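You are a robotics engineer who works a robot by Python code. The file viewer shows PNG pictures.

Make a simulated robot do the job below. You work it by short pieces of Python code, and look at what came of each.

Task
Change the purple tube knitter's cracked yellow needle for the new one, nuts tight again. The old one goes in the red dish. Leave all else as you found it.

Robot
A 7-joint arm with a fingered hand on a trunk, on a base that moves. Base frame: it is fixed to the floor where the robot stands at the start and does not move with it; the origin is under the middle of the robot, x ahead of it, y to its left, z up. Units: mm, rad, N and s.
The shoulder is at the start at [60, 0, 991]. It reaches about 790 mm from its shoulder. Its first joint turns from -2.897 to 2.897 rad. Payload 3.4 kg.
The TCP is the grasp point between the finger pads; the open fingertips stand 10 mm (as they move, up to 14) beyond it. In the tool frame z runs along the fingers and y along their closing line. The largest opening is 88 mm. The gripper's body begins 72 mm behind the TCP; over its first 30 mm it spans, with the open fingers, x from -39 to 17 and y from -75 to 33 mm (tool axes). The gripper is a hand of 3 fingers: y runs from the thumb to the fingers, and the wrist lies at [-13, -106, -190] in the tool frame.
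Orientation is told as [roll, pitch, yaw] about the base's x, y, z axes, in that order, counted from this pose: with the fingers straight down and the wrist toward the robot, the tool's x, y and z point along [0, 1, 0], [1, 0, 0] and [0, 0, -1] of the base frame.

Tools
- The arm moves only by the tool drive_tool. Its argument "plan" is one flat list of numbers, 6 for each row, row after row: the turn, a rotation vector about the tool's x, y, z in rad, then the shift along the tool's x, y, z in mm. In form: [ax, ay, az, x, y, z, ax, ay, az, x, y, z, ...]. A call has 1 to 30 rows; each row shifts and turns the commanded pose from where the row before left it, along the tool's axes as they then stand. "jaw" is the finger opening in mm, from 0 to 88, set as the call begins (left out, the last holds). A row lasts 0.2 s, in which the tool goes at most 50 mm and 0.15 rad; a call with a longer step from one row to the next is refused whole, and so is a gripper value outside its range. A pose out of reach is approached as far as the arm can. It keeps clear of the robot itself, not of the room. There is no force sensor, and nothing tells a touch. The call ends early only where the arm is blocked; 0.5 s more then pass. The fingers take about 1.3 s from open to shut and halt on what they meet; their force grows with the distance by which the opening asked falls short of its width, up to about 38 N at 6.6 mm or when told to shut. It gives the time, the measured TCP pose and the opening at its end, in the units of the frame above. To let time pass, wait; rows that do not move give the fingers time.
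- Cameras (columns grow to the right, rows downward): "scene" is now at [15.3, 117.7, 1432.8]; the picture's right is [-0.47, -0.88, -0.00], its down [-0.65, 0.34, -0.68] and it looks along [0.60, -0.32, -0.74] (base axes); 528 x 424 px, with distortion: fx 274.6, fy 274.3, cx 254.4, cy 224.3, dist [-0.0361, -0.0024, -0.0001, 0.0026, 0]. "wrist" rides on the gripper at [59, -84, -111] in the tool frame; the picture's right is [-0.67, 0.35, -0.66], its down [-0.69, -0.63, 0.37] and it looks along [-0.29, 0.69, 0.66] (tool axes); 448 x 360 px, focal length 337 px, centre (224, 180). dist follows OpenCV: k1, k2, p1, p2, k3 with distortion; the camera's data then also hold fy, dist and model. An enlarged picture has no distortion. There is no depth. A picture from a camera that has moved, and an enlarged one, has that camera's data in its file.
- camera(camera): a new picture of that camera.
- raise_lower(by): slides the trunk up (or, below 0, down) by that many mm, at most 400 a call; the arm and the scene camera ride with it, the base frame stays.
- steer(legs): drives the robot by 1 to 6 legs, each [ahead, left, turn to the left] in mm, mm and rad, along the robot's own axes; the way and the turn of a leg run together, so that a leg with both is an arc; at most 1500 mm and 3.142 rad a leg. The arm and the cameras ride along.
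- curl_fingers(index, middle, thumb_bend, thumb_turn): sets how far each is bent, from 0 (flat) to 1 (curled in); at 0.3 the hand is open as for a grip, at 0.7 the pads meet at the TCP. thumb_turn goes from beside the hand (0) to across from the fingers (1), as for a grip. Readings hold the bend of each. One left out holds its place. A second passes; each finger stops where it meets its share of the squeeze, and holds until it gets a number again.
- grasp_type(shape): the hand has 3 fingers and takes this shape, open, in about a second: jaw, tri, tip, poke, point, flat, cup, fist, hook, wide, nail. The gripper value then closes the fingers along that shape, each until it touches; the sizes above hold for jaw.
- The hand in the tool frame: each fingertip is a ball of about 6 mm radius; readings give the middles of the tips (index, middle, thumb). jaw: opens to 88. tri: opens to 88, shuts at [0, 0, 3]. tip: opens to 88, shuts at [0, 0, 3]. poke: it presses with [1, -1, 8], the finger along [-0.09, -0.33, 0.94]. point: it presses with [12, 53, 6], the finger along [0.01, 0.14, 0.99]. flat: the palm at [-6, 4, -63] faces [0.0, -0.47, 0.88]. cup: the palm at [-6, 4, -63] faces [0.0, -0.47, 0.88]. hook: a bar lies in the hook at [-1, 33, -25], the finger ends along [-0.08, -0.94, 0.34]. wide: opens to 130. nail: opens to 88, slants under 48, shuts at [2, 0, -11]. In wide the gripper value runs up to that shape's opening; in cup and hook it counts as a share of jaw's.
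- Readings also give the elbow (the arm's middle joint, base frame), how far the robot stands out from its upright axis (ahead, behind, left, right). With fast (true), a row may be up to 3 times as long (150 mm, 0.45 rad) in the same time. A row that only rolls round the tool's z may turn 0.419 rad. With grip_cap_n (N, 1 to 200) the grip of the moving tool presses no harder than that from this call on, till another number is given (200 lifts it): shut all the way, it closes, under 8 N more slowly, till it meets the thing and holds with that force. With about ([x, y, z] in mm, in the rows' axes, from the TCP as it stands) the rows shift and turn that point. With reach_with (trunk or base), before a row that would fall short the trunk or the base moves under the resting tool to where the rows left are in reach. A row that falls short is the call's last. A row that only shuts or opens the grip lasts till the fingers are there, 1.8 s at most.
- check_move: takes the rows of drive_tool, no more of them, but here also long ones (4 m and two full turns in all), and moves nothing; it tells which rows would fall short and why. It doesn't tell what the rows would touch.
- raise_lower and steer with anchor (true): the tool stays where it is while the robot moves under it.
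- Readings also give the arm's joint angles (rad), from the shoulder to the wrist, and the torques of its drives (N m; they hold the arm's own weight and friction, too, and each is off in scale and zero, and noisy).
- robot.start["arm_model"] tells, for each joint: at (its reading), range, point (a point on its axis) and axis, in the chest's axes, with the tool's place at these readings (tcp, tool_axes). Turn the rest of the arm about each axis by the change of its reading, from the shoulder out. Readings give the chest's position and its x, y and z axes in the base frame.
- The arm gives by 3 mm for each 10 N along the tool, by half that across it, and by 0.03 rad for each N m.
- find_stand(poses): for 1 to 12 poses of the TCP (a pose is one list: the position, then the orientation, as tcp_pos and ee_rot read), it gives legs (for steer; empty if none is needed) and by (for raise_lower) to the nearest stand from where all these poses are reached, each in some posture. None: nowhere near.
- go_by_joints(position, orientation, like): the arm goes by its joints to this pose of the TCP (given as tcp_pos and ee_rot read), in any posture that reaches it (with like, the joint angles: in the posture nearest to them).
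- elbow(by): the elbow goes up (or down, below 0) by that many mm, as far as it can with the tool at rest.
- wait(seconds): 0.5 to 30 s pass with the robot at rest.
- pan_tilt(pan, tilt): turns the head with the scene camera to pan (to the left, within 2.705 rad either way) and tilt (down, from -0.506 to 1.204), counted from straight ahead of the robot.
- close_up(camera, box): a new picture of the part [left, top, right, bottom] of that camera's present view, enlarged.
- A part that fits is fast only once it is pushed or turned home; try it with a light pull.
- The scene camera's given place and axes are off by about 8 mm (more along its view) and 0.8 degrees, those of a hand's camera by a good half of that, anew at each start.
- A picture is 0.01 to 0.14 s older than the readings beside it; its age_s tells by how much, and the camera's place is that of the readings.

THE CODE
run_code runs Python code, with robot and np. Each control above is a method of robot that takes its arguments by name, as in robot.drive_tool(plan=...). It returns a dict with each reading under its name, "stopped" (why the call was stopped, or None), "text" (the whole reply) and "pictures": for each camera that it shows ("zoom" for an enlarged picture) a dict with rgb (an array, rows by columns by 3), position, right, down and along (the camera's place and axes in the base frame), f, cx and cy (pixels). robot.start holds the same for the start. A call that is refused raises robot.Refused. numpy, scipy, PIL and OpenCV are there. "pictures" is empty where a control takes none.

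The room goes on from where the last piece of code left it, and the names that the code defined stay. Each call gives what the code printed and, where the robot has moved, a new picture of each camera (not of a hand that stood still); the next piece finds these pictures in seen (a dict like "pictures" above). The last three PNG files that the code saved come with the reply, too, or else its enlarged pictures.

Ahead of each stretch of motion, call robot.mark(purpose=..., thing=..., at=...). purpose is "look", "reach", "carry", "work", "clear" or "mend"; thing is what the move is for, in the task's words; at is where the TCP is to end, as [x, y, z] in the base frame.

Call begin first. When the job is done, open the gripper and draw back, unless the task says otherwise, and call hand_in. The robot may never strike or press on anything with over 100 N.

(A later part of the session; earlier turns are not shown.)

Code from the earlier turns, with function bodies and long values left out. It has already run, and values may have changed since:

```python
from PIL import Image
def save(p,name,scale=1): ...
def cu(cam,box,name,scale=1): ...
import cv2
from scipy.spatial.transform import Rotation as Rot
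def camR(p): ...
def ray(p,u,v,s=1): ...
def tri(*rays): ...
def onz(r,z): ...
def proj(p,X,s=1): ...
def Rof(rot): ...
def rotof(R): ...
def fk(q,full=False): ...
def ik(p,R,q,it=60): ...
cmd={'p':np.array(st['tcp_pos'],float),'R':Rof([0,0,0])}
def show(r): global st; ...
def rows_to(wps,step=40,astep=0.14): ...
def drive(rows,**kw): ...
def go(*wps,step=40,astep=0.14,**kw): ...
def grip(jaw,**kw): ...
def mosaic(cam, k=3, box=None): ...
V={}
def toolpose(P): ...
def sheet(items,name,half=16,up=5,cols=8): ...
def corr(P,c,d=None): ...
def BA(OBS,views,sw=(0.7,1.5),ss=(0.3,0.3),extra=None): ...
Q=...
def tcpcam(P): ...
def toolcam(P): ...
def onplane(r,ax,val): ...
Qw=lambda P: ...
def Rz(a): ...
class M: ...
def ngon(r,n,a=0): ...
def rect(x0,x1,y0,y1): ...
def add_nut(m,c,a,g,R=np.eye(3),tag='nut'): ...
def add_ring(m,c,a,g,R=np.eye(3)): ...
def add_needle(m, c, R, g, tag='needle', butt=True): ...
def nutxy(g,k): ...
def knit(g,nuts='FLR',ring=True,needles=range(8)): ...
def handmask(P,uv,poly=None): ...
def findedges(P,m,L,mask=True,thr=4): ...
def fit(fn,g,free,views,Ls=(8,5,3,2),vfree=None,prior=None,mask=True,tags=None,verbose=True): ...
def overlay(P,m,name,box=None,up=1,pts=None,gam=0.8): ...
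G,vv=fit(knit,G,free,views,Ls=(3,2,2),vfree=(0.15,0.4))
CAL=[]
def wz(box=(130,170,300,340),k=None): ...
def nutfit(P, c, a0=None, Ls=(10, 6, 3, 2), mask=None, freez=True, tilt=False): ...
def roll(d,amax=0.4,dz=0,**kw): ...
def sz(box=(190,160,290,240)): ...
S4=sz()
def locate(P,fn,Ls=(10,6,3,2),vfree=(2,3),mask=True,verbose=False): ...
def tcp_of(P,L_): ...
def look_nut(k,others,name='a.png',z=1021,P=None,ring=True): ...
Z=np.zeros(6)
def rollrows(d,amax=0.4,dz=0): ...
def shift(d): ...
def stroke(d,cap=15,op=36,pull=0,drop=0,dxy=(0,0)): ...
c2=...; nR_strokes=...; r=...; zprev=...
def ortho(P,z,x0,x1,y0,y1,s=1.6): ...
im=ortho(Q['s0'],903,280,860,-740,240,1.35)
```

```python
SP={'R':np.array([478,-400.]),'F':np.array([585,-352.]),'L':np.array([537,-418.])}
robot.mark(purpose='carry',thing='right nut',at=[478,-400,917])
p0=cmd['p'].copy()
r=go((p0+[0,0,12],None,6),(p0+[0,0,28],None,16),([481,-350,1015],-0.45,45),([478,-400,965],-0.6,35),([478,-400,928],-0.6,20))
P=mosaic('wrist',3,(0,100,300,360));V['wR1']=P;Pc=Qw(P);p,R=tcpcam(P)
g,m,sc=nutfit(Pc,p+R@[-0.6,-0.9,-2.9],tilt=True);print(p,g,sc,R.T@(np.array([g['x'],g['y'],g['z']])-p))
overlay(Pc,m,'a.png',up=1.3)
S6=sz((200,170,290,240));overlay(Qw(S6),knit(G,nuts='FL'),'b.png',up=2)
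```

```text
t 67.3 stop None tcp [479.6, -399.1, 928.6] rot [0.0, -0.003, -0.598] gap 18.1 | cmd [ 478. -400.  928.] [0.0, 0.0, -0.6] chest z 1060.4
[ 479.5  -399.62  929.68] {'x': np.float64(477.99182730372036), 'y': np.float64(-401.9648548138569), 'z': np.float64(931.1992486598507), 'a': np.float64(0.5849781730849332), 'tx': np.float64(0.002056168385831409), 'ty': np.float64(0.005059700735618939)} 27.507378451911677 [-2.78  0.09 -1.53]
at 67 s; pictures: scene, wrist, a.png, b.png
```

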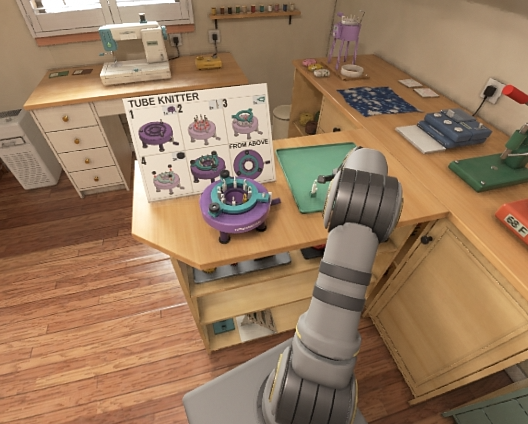

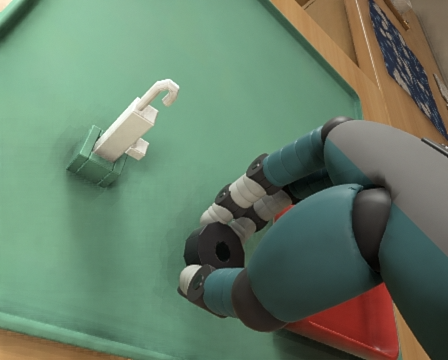

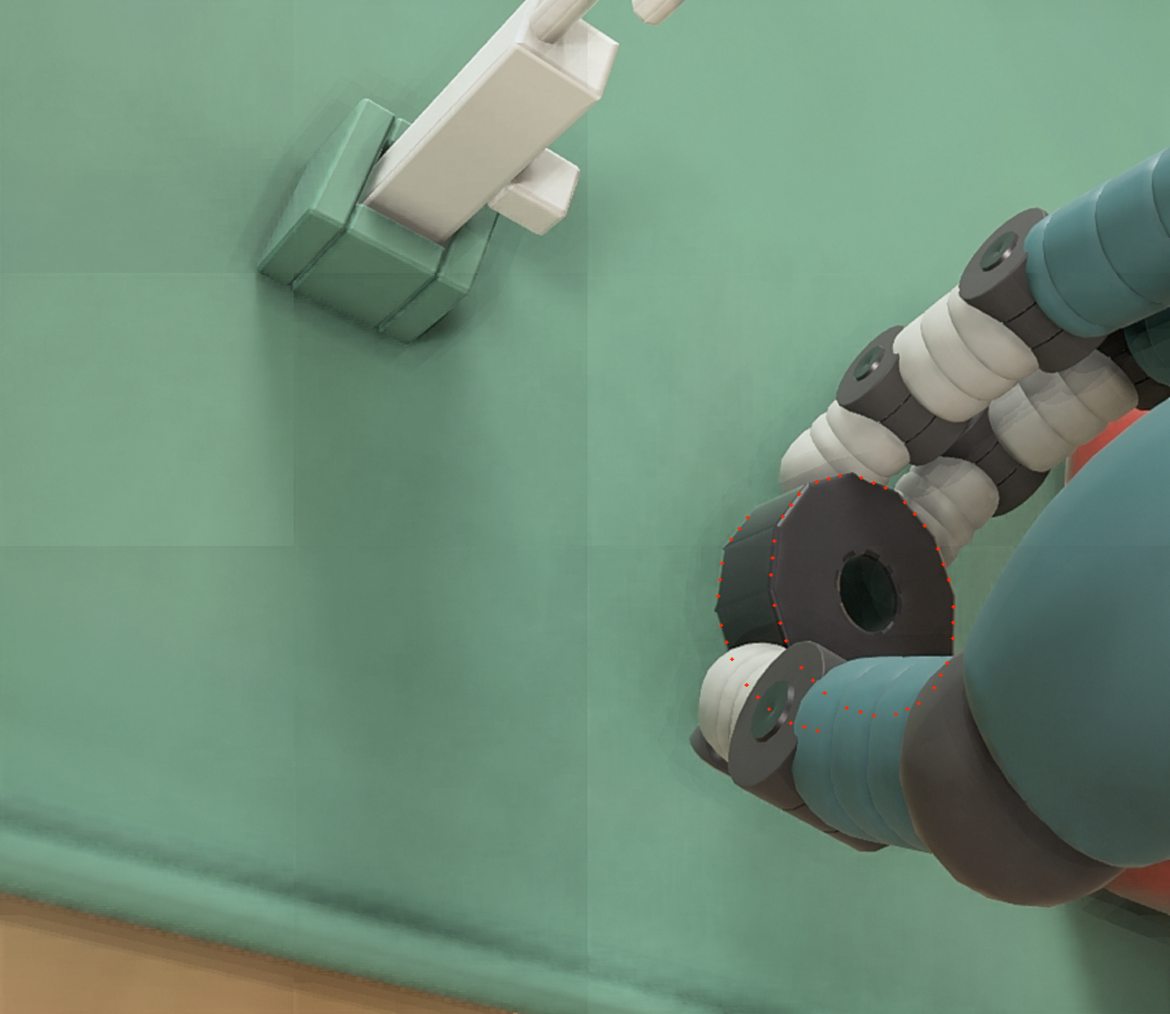

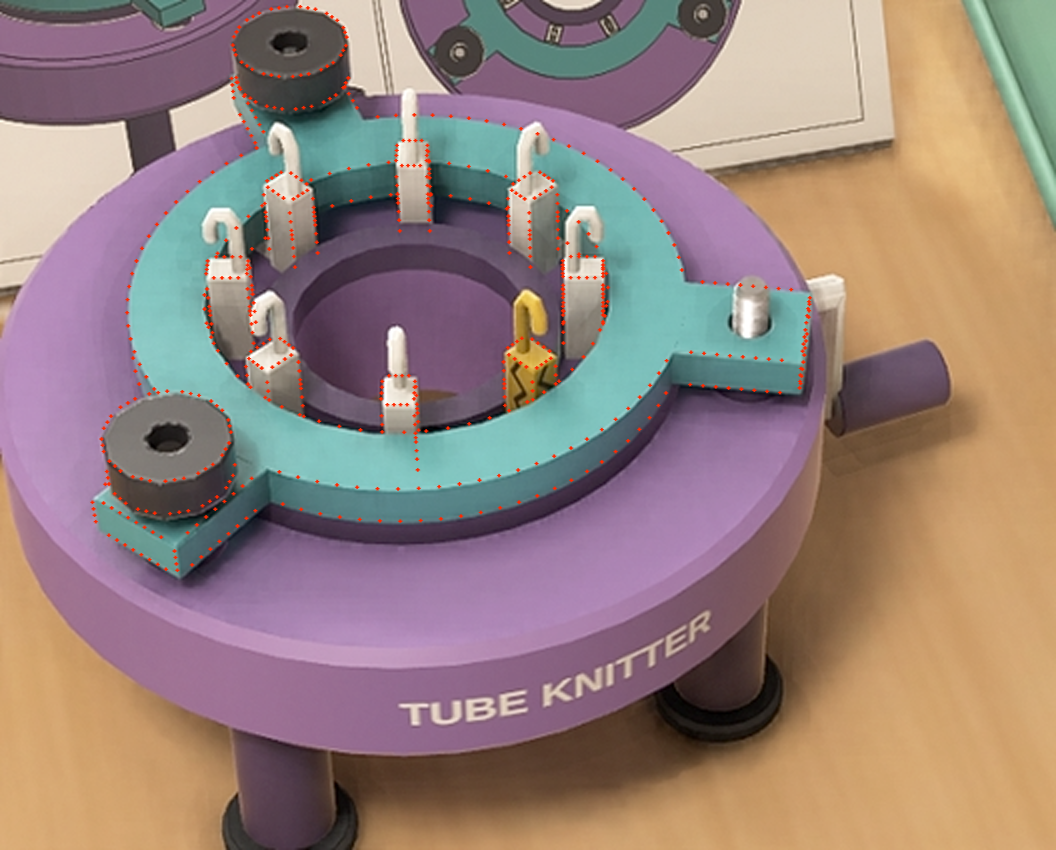

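```python
print(tri(ray(Qw(V['wR1']),259,270,1.3),ray(Q['w3'],403,341.5),ray(Q['w0'],583.6,534.2)))
V['wN1']=mosaic('wrist',4,(50,60,200,200))
r=go(([478,-400,915.6],None,7))
P=wz();Pc=Qw(P);p,R=tcpcam(P);g,m,sc=nutfit(Pc,p+R@[-1,-0.5,-2.6],freez=False,tilt=True);print(p,g,sc,R.T@(np.array([g['x'],g['y'],g['z']])-p))
overlay(Pc,m,'a.png',up=2)
robot.mark(purpose='clear',thing='right nut',at=[478,-400,960])
r=grip(38)
P=wz();Pc=Qw(P);p,R=tcpcam(P);g,m,sc=nutfit(Pc,[g['x'],g['y'],920],freez=False,tilt=True);print(p,g,sc,R.T@(np.array([g['x'],g['y'],g['z']])-p))
overlay(Pc,m,'b.png',up=2);PARK={'R':(cmd['p'].copy(),-0.6,R.T@(np.array([g['x'],g['y'],g['z']])-p))}
```

```text
(array([ 513.48, -342.03,  905.51]), array([1.09, 0.41, 0.95]))
t 68.2 stop None tcp [478.8, -400.2, 916.7] rot [0.0, -0.003, -0.598] gap 18.1 | cmd [ 478.  -400.   915.6] [0.0, 0.0, -0.6] chest z 1060.4
[ 479.3  -399.94  917.19] {'x': np.float64(477.177117680583), 'y': np.float64(-401.4813737815498), 'z': np.float64(919.7883473768517), 'a': np.float64(0.07729693019993791), 'tx': np.float64(0.01645075789277841), 'ty': np.float64(-0.019370325866402822)} 25.195228200948986 [-2.47 -0.87 -2.6 ]
t 69.5 stop None tcp [478.7, -400.2, 916.2] rot [0.0, -0.003, -0.598] gap 37.8 | cmd [ 478.  -400.   915.6] [0.0, 0.0, -0.6] chest z 1059.9
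[ 479.18 -399.9   916.76] {'x': np.float64(477.1134637518632), 'y': np.float64(-401.2862525805499), 'z': 920, 'a': np.float64(0.06001516321042235), 'tx': np.float64(0.018900256001191527), 'ty': np.float64(-0.0199042100770589)} 33.79456799530166 [-2.3  -0.91 -3.25]
at 70 s; pictures: scene, wrist, a.png, b.png
```

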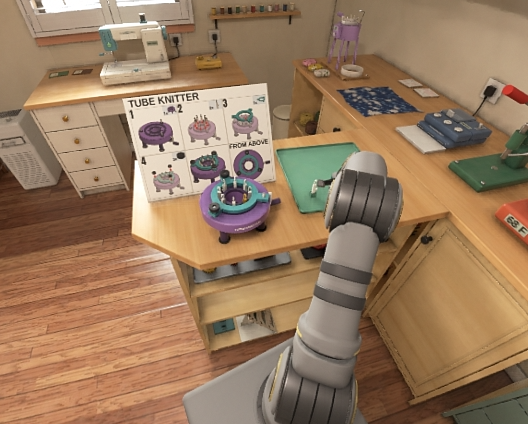

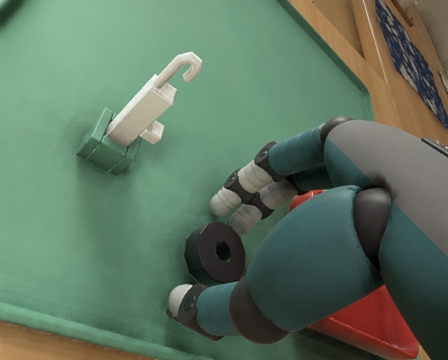

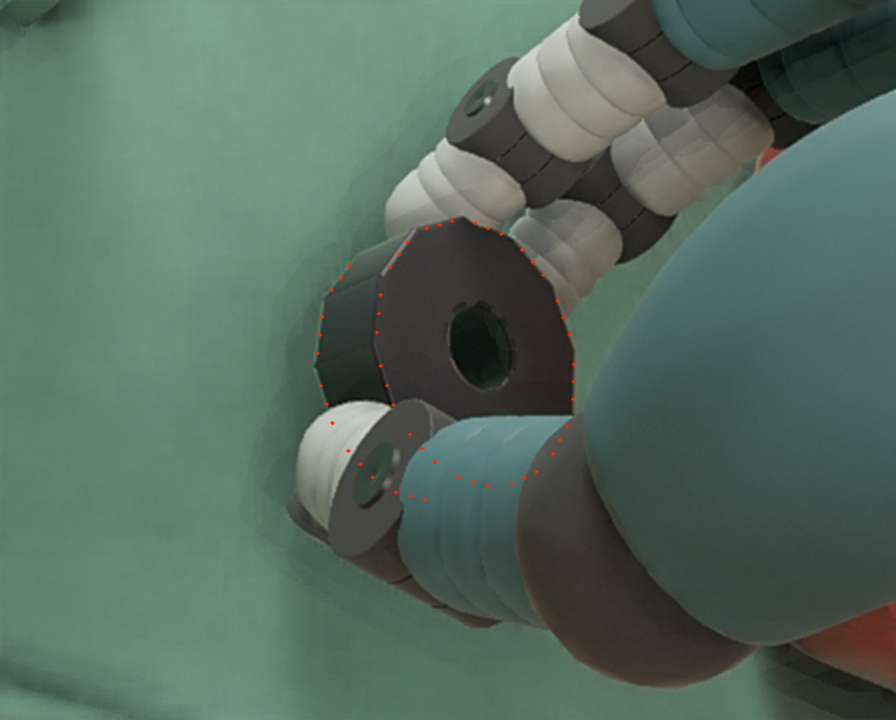

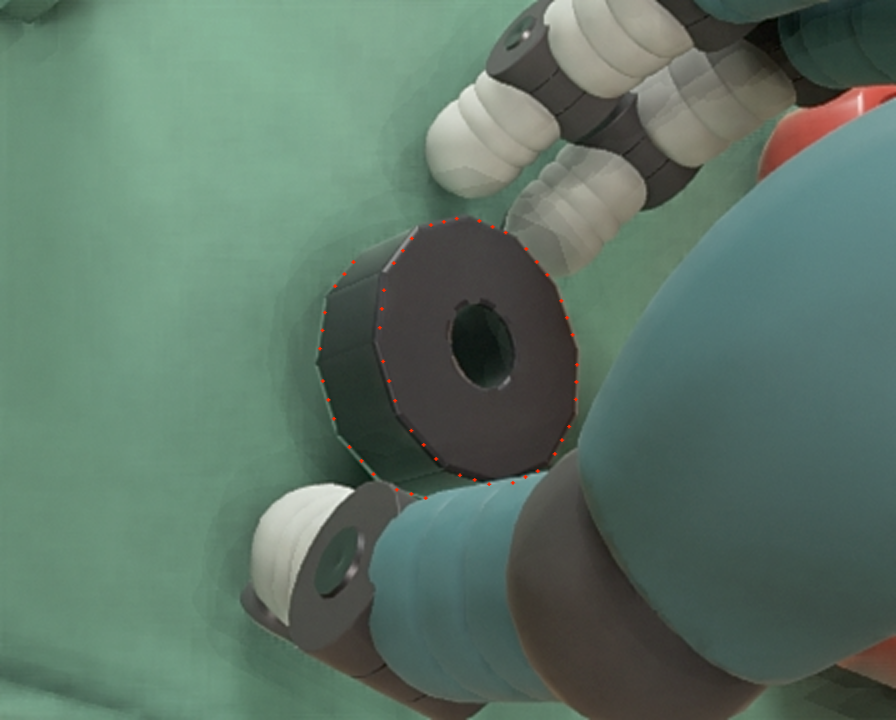

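```python
pF=np.r_[nutxy(G,'F'),1018.6];BIAS=np.array([1.0,0.5,1.2])
wps=[([478,-400,950],-0.6,20),([482,-385,1010],-0.7,35),([575,-170,1075],-1.3,45),(pF-BIAS+[0,0,24],-1.55,30)]
rows,p_,R_=rows_to(wps)
chk=rows+rollrows(2.5)
print(len(chk),robot.check_move(plan=[float(x) for x in np.ravel(chk)])['text'])
robot.mark(purpose='reach',thing='far nut',at=pF.tolist())
r=drive(rows,jaw=38);print(r['joint angles'],r.get("joints allow a turn about the tool's z of"))
c2,p=look_nut('F','L',z=1020.2)
```

```text
20 every row is in reach
fingertips at the last pose, as now bent (base frame): [[624.0, -75.0, 1039.0], [636.0, -83.0, 1039.0], [599.0, -120.0, 1039.0]]
t 72.7 stop None tcp [613.1, -96.2, 1042.0] rot [0.002, -0.001, -1.549] gap 37.8 | cmd [ 612.9  -99.3 1041.4] [0.0, 0.0, -1.55] chest z 1061.7
[-0.223, 0.99, -0.642, 0.611, -0.113, 1.532, 1.412] [0.0, -2.618]
 tcp(model) [ 614.11  -96.42 1041.38] -cmd [ 1.25  2.91 -0.02] | nut [ 613.83  -98.81 1019.73] angle 0.021 score 43 in tool [-0.36  2.37 21.66]
at 73 s; pictures: scene, wrist, a.png
```

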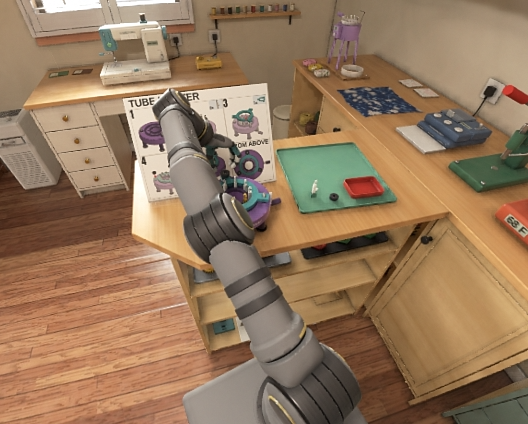

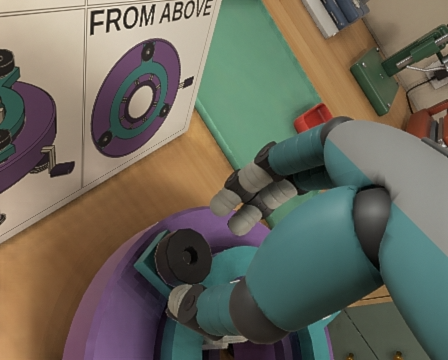

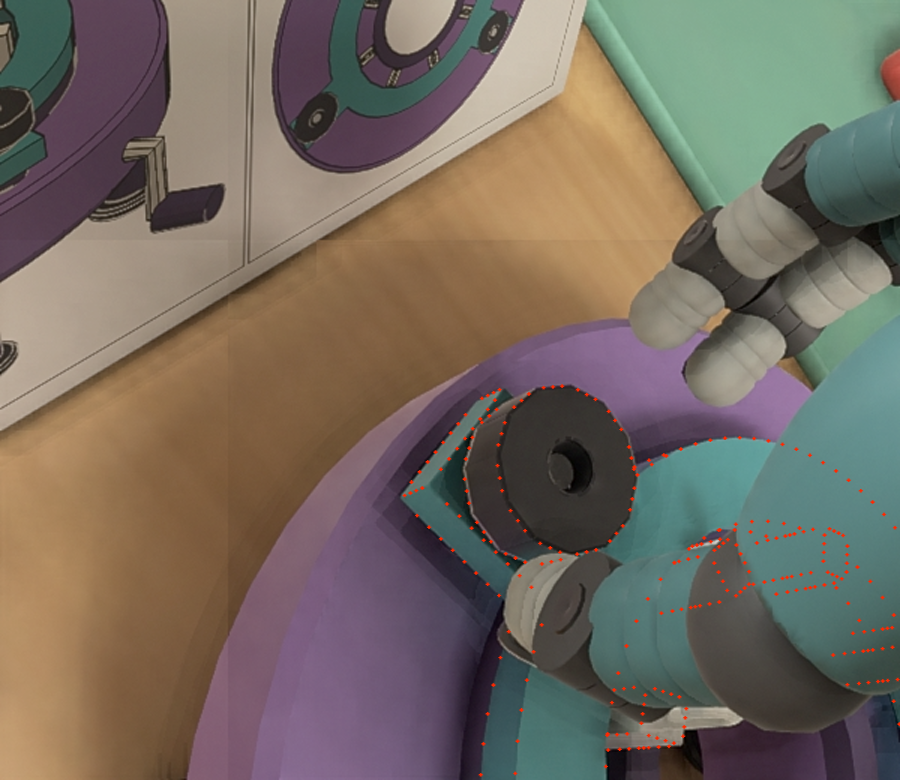

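```python
r=go(([613.0,-101.0,1017.8],-1.55,12))
c2,p=look_nut('F','L',z=1020.2,name='b.png')
robot.mark(purpose='work',thing='far nut',at=pF.tolist())
r=drive([Z]+rollrows(0.45,0.15)+rollrows(2.05,0.35),jaw=0,grip_cap_n=200);print(r['fingertips'],r['joint angles'])
c2,p=look_nut('F','L',z=1020.6)
```

```text
t 73.7 stop None tcp [614.8, -98.6, 1017.3] rot [0.002, -0.001, -1.549] gap 37.8 | cmd [ 613.  -101.  1017.8] [0.0, 0.0, -1.55] chest z 1061.7
 tcp(model) [ 613.61  -98.43 1017.3 ] -cmd [ 0.61  2.57 -0.5 ] | nut [ 613.83  -98.81 1019.72] angle 0.029 score 46 in tool [ 0.22  0.38 -2.42]
t 77.2 stop None tcp [614.5, -99.0, 1017.4] rot [-0.003, 0.003, 0.95] gap 15.3 | cmd [ 613.  -101.  1017.8] [0.0, 0.0, 0.95] chest z 1060.2
[[7.0, 13.2, 2.0], [-11.3, 15.3, 2.9], [0.7, -15.6, 2.5]] [0.517, 0.929, 0.386, 0.735, 0.312, 1.312, -1.312]
 tcp(model) [ 614.56  -98.27 1013.73] -cmd [ 1.56  2.73 -4.07] | nut [ 614.39 -100.23 1018.66] angle 0.39 score 19 in tool [-0.7  -1.61 -5.01]
at 77 s; pictures: scene, wrist, b.png, a.png
```

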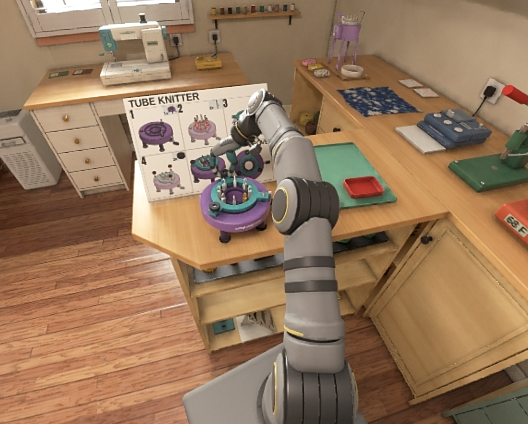

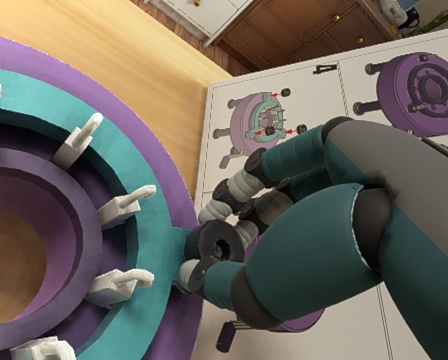

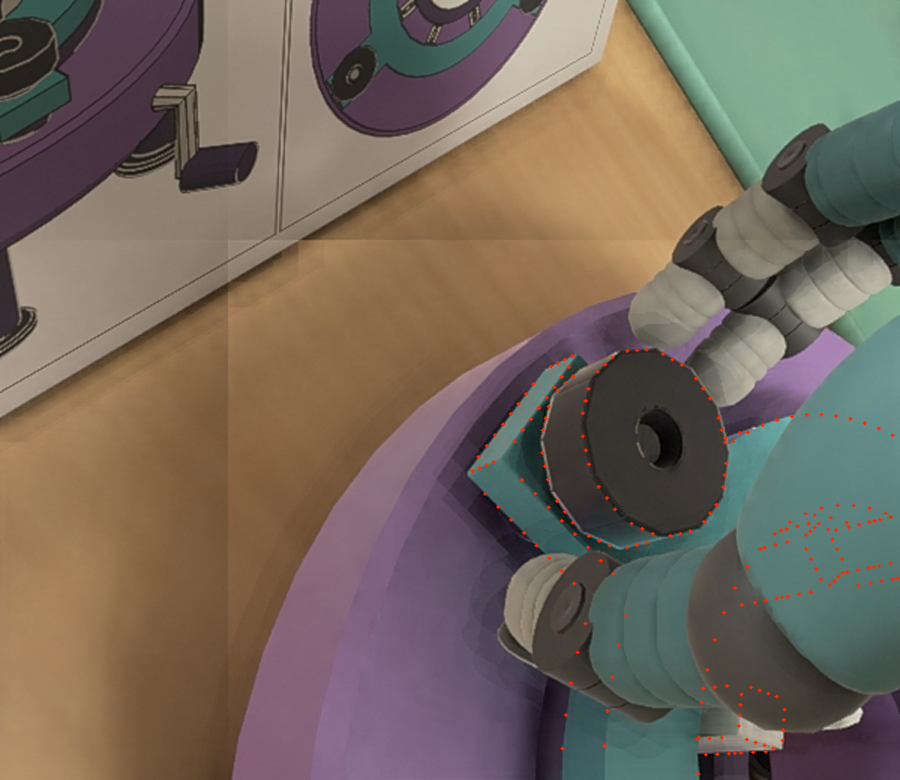

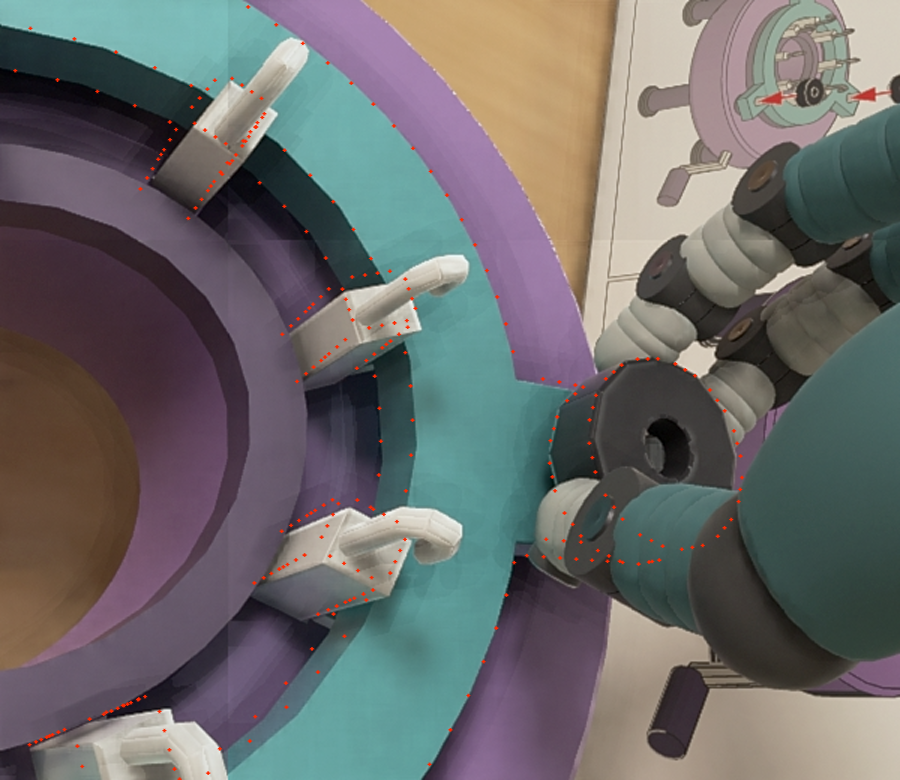

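```python
S7=sz((190,160,290,240));g1,_=fit(lambda g:knit(g,nuts='L'),G,['cx','cy','a'],[Qw(S7)],Ls=(8,5,3,2))
overlay(Qw(S7),knit(G,nuts='FL'),'b.png',up=2)
def score(P,m,mask=True):
    idx,uv,n=findedges(P,m,2,mask);e=np.abs(np.sum((proj(P,np.array(m.E)[idx,:3])-uv)*n,1));return np.sum(np.exp(-e**2/0.7))
def locate(P,fn,Ls=(5,3,2),vfree=(2,3),mask=True,verbose=False,rng=4):
    m=fn();P0=Qw(P);findedges(P0,m,2,mask);P['_g']=P0['_g']
    # coarse search over shifts in the picture plane, on the gradient across the model's edges
    E=np.array(m.E);vis=m.visible(P0['position']);uv=proj(P0,E[:,:3]);H,W=P['rgb'].shape[:2]
    vis&=(uv[:,0]>5)&(uv[:,0]<W-5)&(uv[:,1]>5)&(uv[:,1]<H-5)
    if mask is True: vis&=~handmask(P0,uv)
    elif callable(mask): vis&=~mask(uv)
    E=E[vis];uv=uv[vis];d=proj(P0,E[:,:3]+0.1*E[:,3:]/np.linalg.norm(E[:,3:],axis=1)[:,None])-uv;d/=np.linalg.norm(d,axis=1)[:,None];n=np.c_[-d[:,1],d[:,0]]
    gb=cv2.GaussianBlur(P['_g'],(0,0),1.0);gx=cv2.Sobel(gb,-1,1,0)/8;gy=cv2.Sobel(gb,-1,0,1)/8;R=camR(P0);res=[]
    for a in np.arange(-rng,rng+.01,0.4):
        for b in np.arange(-rng,rng+.01,0.4):
            q=np.round(proj(P0,E[:,:3]-R@[a,b,0])).astype(int);q[:,0]=q[:,0].clip(0,W-1);q[:,1]=q[:,1].clip(0,H-1)
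            gg=np.linalg.norm(gx[q[:,1],q[:,0]]*n[:,:1]+gy[q[:,1],q[:,0]]*n[:,1:],axis=1);res.append((np.sqrt(np.minimum(gg,15)).sum(),a,b))
    res.sort(reverse=True);best=None;used=[]
    for s_,a,b in res:
        if any(np.hypot(a-x,b-y)<1.1 for x,y in used): continue
        used.append((a,b))
        _,vv=fit(lambda g:m,{},[],[corr(P0,np.array([a,b,0,0,0,0.]))],Ls=Ls,vfree=vfree,mask=mask,verbose=verbose);sc=score(vv[0],m,mask)
        if best is None or sc>best[0]: best=(sc,vv[0])
        if len(used)>=3: break
    return best[1]
c2,p=look_nut('F','L',z=1020.6);print(CAL[-1]['p'],Rot.from_matrix(CAL[-1]['Rm']@CAL[-1]['R'].T).as_rotvec()*1000)
```

```text
n [603] med px 0.37 {'cx': 537.924, 'cy': -93.958, 'a': -0.053}
 tcp(model) [ 612.6   -98.14 1017.53] -cmd [-0.4   2.86 -0.27] | nut [ 613.9   -98.99 1020.38] angle 0.462 score 19 in tool [-1.55  0.08 -2.85]
[ 614.3   -98.87 1016.68] [  0.88   4.71 -19.86]
at 77 s; pictures: b.png, a.png
```

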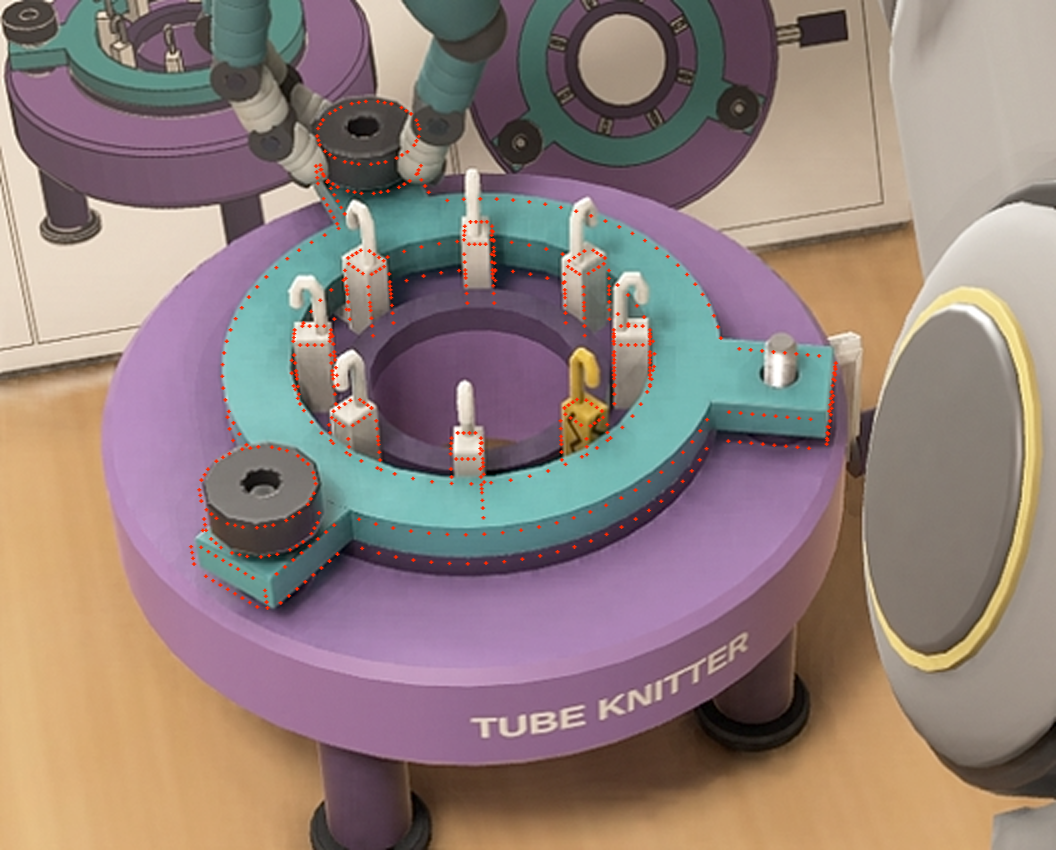

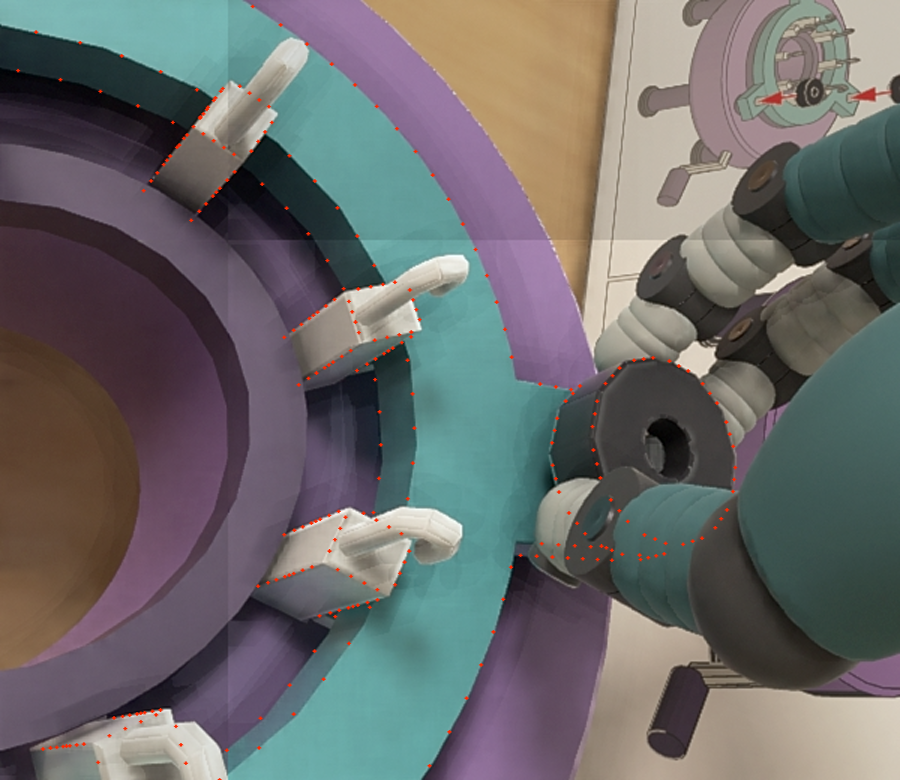

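```python
G0=dict(G)
_,vv=fit(lambda g:knit(G0),{},[],[Qw(V['s1'])],Ls=(3,2,2),vfree=(0.5,0.5));SFIX={k:vv[0][k] for k in('position','right','down','along')}
def Sf(P): Q_=dict(P);Q_.update(SFIX);return Q_
def gray(P,b): return cv2.cvtColor(np.asarray(P['rgb'],np.uint8),cv2.COLOR_RGB2GRAY)[b[1]:b[3],b[0]:b[2]].astype(np.float32)
print(cv2.phaseCorrelate(gray(S4,(0,0,90,150)),gray(S7,(0,0,90,150))))
def kn(g,**kw):
    h=dict(g);h['da']=g['a']+DA;return knit(h,**kw)
DA=G0['da']-G0['a']
def track(nuts,ring=True,name=None,S=None,**kw):
    global G
    S=Sf(S or sz((190,160,290,240)));fn=lambda g:kn(g,nuts=nuts,ring=ring,**kw)
    g,_=fit(fn,G,['cx','cy','a'],[S],Ls=(6,4,3,2),verbose=False);g['da']=g['a']+DA
    sc=score(S,fn(g));print(' knitter',round(g['cx'],2),round(g['cy'],2),round(g['a'],4),'score',round(sc),'moved',round(g['cx']-G['cx'],2),round(g['cy']-G['cy'],2),round(g['a']-G['a'],4))
    if sc>150: G=g
    if name: overlay(S,fn(G),name,up=2)
    return S
track('FL',S=S4);track('L',S=S7,name='b.png');print({k:nutxy(G,k) for k in 'FLR'})
c2,p=look_nut('F','L',z=1020.6);print(CAL[-1]['p'],Rot.from_matrix(CAL[-1]['Rm']@CAL[-1]['R'].T).as_rotvec()*1000)
```

```text
n [712] med px 0.2 {}
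[[ 0.   -0.09  0.24 -0.01 -0.09  0.  ]]
((-0.5942059309454777, 0.7426871066190444), 0.9047204883716724)
 knitter 535.8 -93.94 -0.0693 score 504 moved 0.13 -0.75 0.0026
 knitter 538.05 -94.18 -0.0543 score 469 moved 2.26 -0.24 0.0149
{'F': array([616.32, -98.44]), 'L': array([502.6 , -24.27]), 'R': array([ 495.23, -159.84])}
 tcp(model) [ 615.05  -97.8  1017.54] -cmd [ 2.05  3.2  -0.26] | nut [ 616.37  -98.58 1020.03] angle 0.508 score 20 in tool [-1.53  0.11 -2.49]
[ 614.3   -98.87 1016.68] [ 1.09  4.66 -2.43]
at 77 s; pictures: b.png, a.png
```

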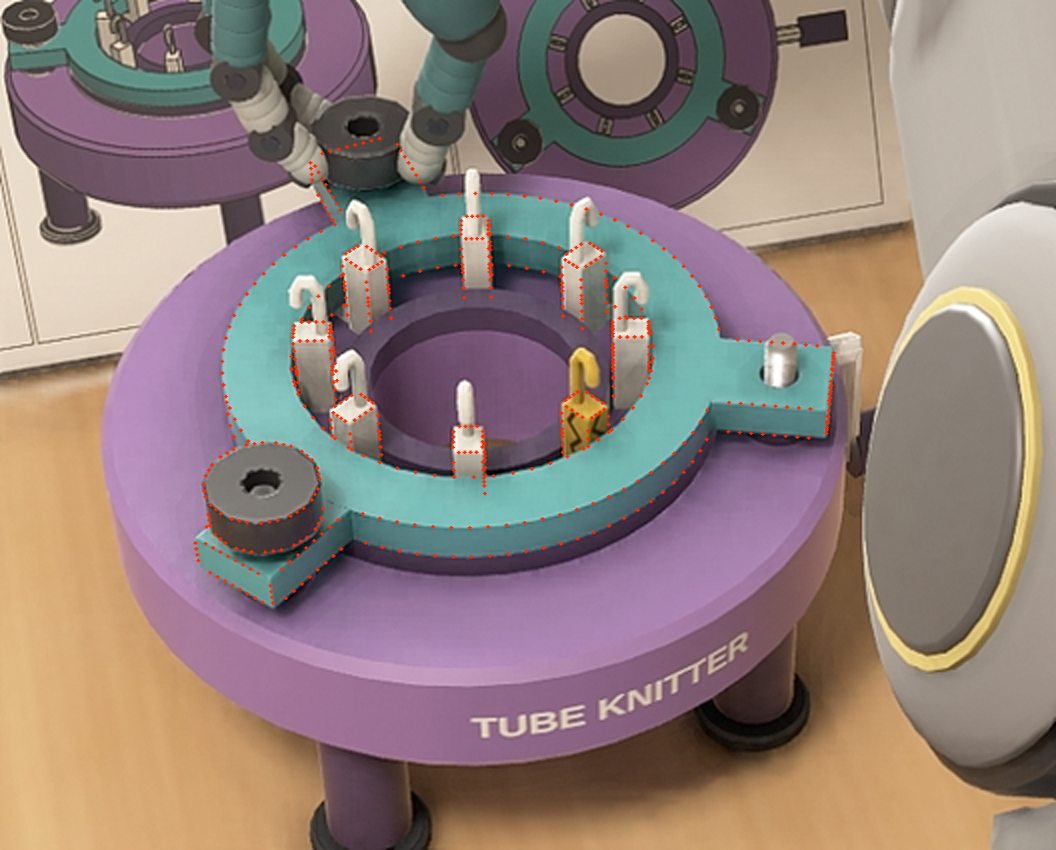

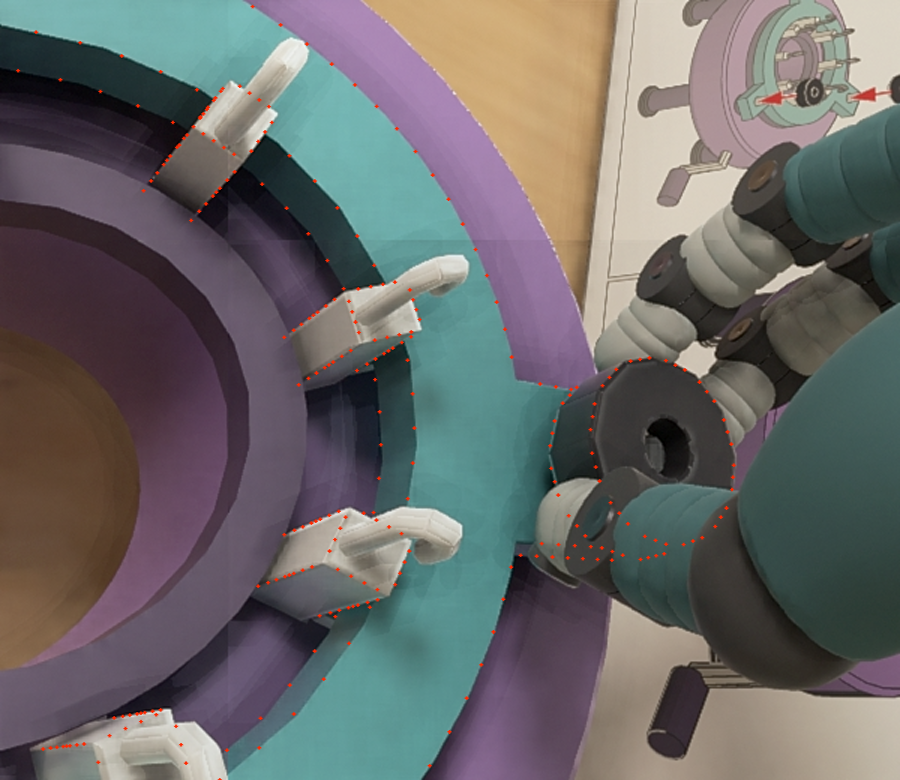

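```python
AB=np.array([-1.6,-0.4,0.])
def drive(rows,about=None,**kw):
    if about is not None: kw['about']=[float(x) for x in about]
    r=robot.drive_tool(plan=[float(x) for row in rows for x in row],**kw)
    a=np.zeros(3) if about is None else np.array(about,float);q=cmd['p']+cmd['R']@a
    for row in rows:
        q=q+cmd['R']@np.array(row[3:]);cmd['R']=cmd['R']@Rot.from_rotvec(row[:3]).as_matrix()
    cmd['p']=q-cmd['R']@a
    show(r); return r
def yaw(): return rotof(cmd['R'])[2]
def stroke2(tgt,y0,y1,lift=0,cap=15,op=36,tail=(),amax=0.37):
    # tgt: commanded place of the grip's centre; return open to y0, grip, turn to y1
    d=np.array(tgt)-(cmd['p']+cmd['R']@AB)+[0,0,lift]
    rows=[Z]+([shift(d)] if np.linalg.norm(d)>0.3 else [])+rollrows(y0-yaw(),0.415)+([np.r_[0,0,0,0,0,lift]] if lift else [])
    r=drive(rows,about=AB,jaw=op)
    if r['stopped']: return r
    return drive([Z]+rollrows(y1-y0,amax)+list(tail),about=AB,jaw=0,grip_cap_n=cap)
BF=np.array([1.3,2.5,-0.3]);zn=1020.5
r=stroke2(np.r_[nutxy(G,'F'),zn-1.6]-BF,-1.55,0.95,lift=11);print(r['fingertips'],r['joint angles'])
track('L',name='b.png');c2,p=look_nut('F','L',z=zn+0.4)
```

```text
t 80.7 stop None tcp [618.4, -99.2, 1019.4] rot [0.005, -0.002, -1.551] gap 37.0 | cmd [ 616.6 -101.3 1019.2] [0.0, 0.0, -1.55] chest z 1060.6
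t 83.7 stop None tcp [616.0, -97.5, 1018.7] rot [-0.006, 0.004, 0.953] gap 18.4 | cmd [ 614.   -99.7 1019.2] [0.0, 0.0, 0.95] chest z 1061.8
[[6.5, 12.9, 2.6], [-9.0, 13.7, 3.3], [2.2, -18.0, 2.9]] [0.525, 0.939, 0.429, 0.723, 0.271, 1.312, -1.297]
 knitter 538.1 -93.97 -0.0541 score 469 moved 0.04 0.21 0.0002
 tcp(model) [ 616.96  -96.12 1018.82] -cmd [ 3.    3.56 -0.38] | nut [ 616.39  -98.3  1020.76] angle 0.254 score 18 in tool [-0.81 -2.12 -1.92]
at 84 s; pictures: scene, wrist, b.png, a.png
```

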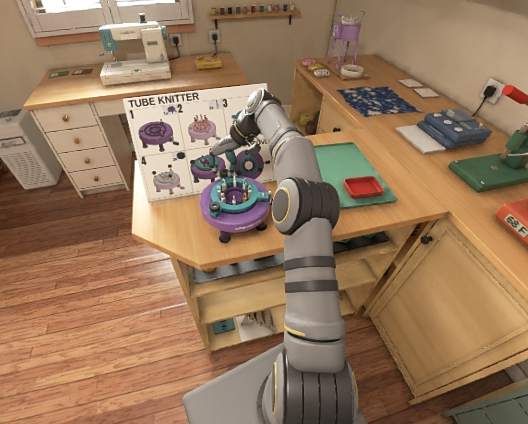

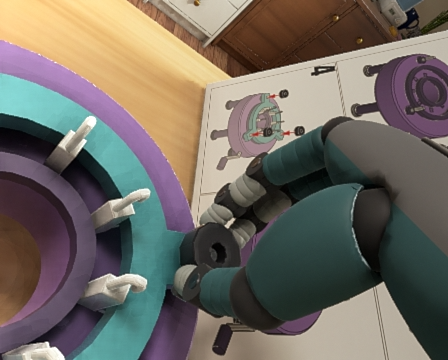

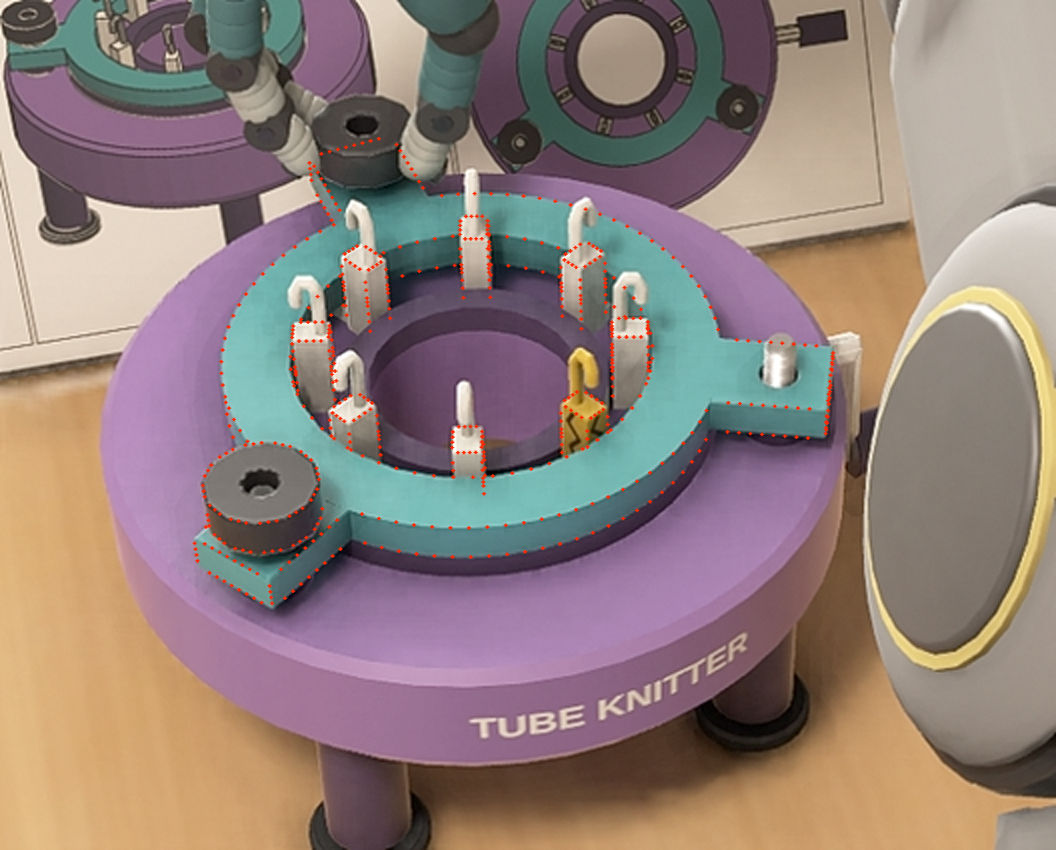

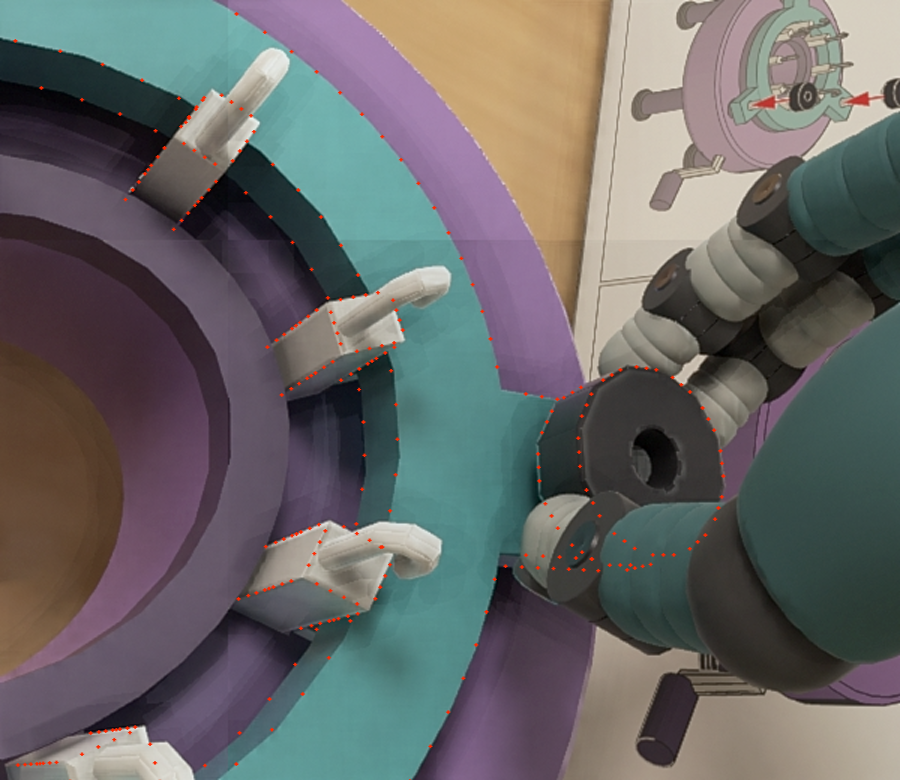

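```python
BF=np.array([1.8,2.7,-0.3]);zn=1021.0
for i in range(6):
    g_=dict(G)
    r=stroke2(np.r_[nutxy(G,'F'),zn-1.8]-BF,-1.55,0.95,lift=11,tail=[np.r_[0,0,0,0,0,-3]] if i==5 else [])
    if r['stopped']: break
    zn+=0.48
    track('L',name='b.png');c2,p=look_nut('F','L',z=zn+(2 if i==5 else 0))
    if np.hypot(G['cx']-g_['cx'],G['cy']-g_['cy'])>2: break
```

```text
t 87.4 stop None tcp [617.3, -99.8, 1019.1] rot [0.004, 0.004, -1.551] gap 34.6 | cmd [ 616.2 -101.3 1019.5] [0.0, 0.0, -1.55] chest z 1061.0
t 90.5 stop None tcp [614.7, -96.2, 1020.0] rot [0.0, 0.003, 0.95] gap 19.4 | cmd [ 613.5  -99.7 1019.5] [0.0, 0.0, 0.95] chest z 1061.0
 knitter 538.03 -94.22 -0.0542 score 464 moved -0.07 -0.25 -0.0001
 tcp(model) [ 616.06  -96.02 1019.72] -cmd [2.56 3.64 0.22] | nut [ 616.33  -98.57 1020.83] angle 0.046 score 20 in tool [-1.7  -1.93 -1.1 ]
t 94.0 stop None tcp [617.5, -99.5, 1019.5] rot [0.004, 0.001, -1.55] gap 35.4 | cmd [ 616.1 -101.5 1020. ] [0.0, 0.0, -1.55] chest z 1061.0
t 96.7 stop None tcp [613.3, -97.8, 1020.8] rot [-0.003, 0.003, 0.948] gap 18.9 | cmd [ 613.4  -99.9 1020. ] [0.0, 0.0, 0.95] chest z 1061.0
 knitter 537.96 -94.15 -0.0543 score 465 moved -0.07 0.07 -0.0001
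 tcp(model) [ 615.29  -96.63 1019.99] -cmd [1.86 3.29 0.01] | nut [ 616.26  -98.51 1021.4 ] angle 0.232 score 22 in tool [-1.88 -0.97 -1.41]
t 100.4 stop None tcp [615.9, -99.6, 1020.1] rot [0.001, -0.002, -1.55] gap 35.4 | cmd [ 616.  -101.5 1020.5] [0.0, 0.0, -1.55] chest z 1061.0
t 103.1 stop None tcp [613.7, -96.7, 1020.2] rot [-0.003, -0.002, 0.953] gap 18.9 | cmd [ 613.4  -99.9 1020.5] [0.0, 0.0, 0.95] chest z 1060.9
 knitter 538.02 -94.29 -0.0543 score 463 moved 0.06 -0.14 0.0
 tcp(model) [ 615.97  -96.27 1020.47] -cmd [2.61 3.58 0.01] | nut [ 616.35  -98.73 1021.97] angle 0.046 score 21 in tool [-1.74 -1.79 -1.49]
t 106.6 stop None tcp [617.3, -100.3, 1020.6] rot [0.004, 0.001, -1.547] gap 36.0 | cmd [ 616.1 -101.6 1020.9] [0.0, 0.0, -1.55] chest z 1061.0
t 109.7 stop None tcp [614.8, -97.0, 1020.0] rot [0.001, 0.002, 0.95] gap 18.5 | cmd [ 613.4 -100.  1020.9] [0.0, 0.0, 0.95] chest z 1060.4
 knitter 538.55 -94.55 -0.0546 score 453 moved 0.53 -0.26 -0.0003
 tcp(model) [ 616.93  -97.2  1021.17] -cmd [3.51 2.78 0.23] | nut [ 616.85  -98.94 1022.28] angle 0.243 score 21 in tool [-0.94 -1.47 -1.11]
t 113.3 stop None tcp [617.9, -99.8, 1021.6] rot [0.0, 0.0, -1.548] gap 35.5 | cmd [ 616.6 -101.9 1021.4] [0.0, 0.0, -1.55] chest z 1060.4
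t 116.0 stop None tcp [615.4, -97.6, 1022.3] rot [-0.002, -0.002, 0.947] gap 18.1 | cmd [ 613.9 -100.3 1021.4] [0.0, 0.0, 0.95] chest z 1060.3
 knitter 538.68 -94.59 -0.0545 score 456 moved 0.13 -0.04 0.0001
 tcp(model) [ 616.81  -96.5  1021.88] -cmd [2.86 3.78 0.46] | nut [ 616.99  -98.99 1022.74] angle 0.515 score 20 in tool [-1.6  -1.92 -0.86]
t 119.5 stop None tcp [617.5, -100.5, 1022.7] rot [0.001, -0.005, -1.544] gap 36.1 | cmd [ 616.8 -101.9 1021.9] [0.0, 0.0, -1.55] chest z 1060.1
t 122.6 stop None tcp [615.4, -96.6, 1025.4] rot [0.001, 0.001, 0.954] gap 19.0 | cmd [ 614.1 -100.3 1024.9] [0.0, 0.0, 0.95] chest z 1060.2
 knitter 539.46 -94.6 -0.0591 score 461 moved 0.78 -0.01 -0.0046
 tcp(model) [ 616.87  -96.77 1025.72] -cmd [2.78 3.54 0.82] | nut [ 618.05 -100.4  1026.69] angle 0.25 score 16 in tool [-3.06 -2.28 -0.97]
at 123 s; pictures: scene, wrist, b.png, a.png
```

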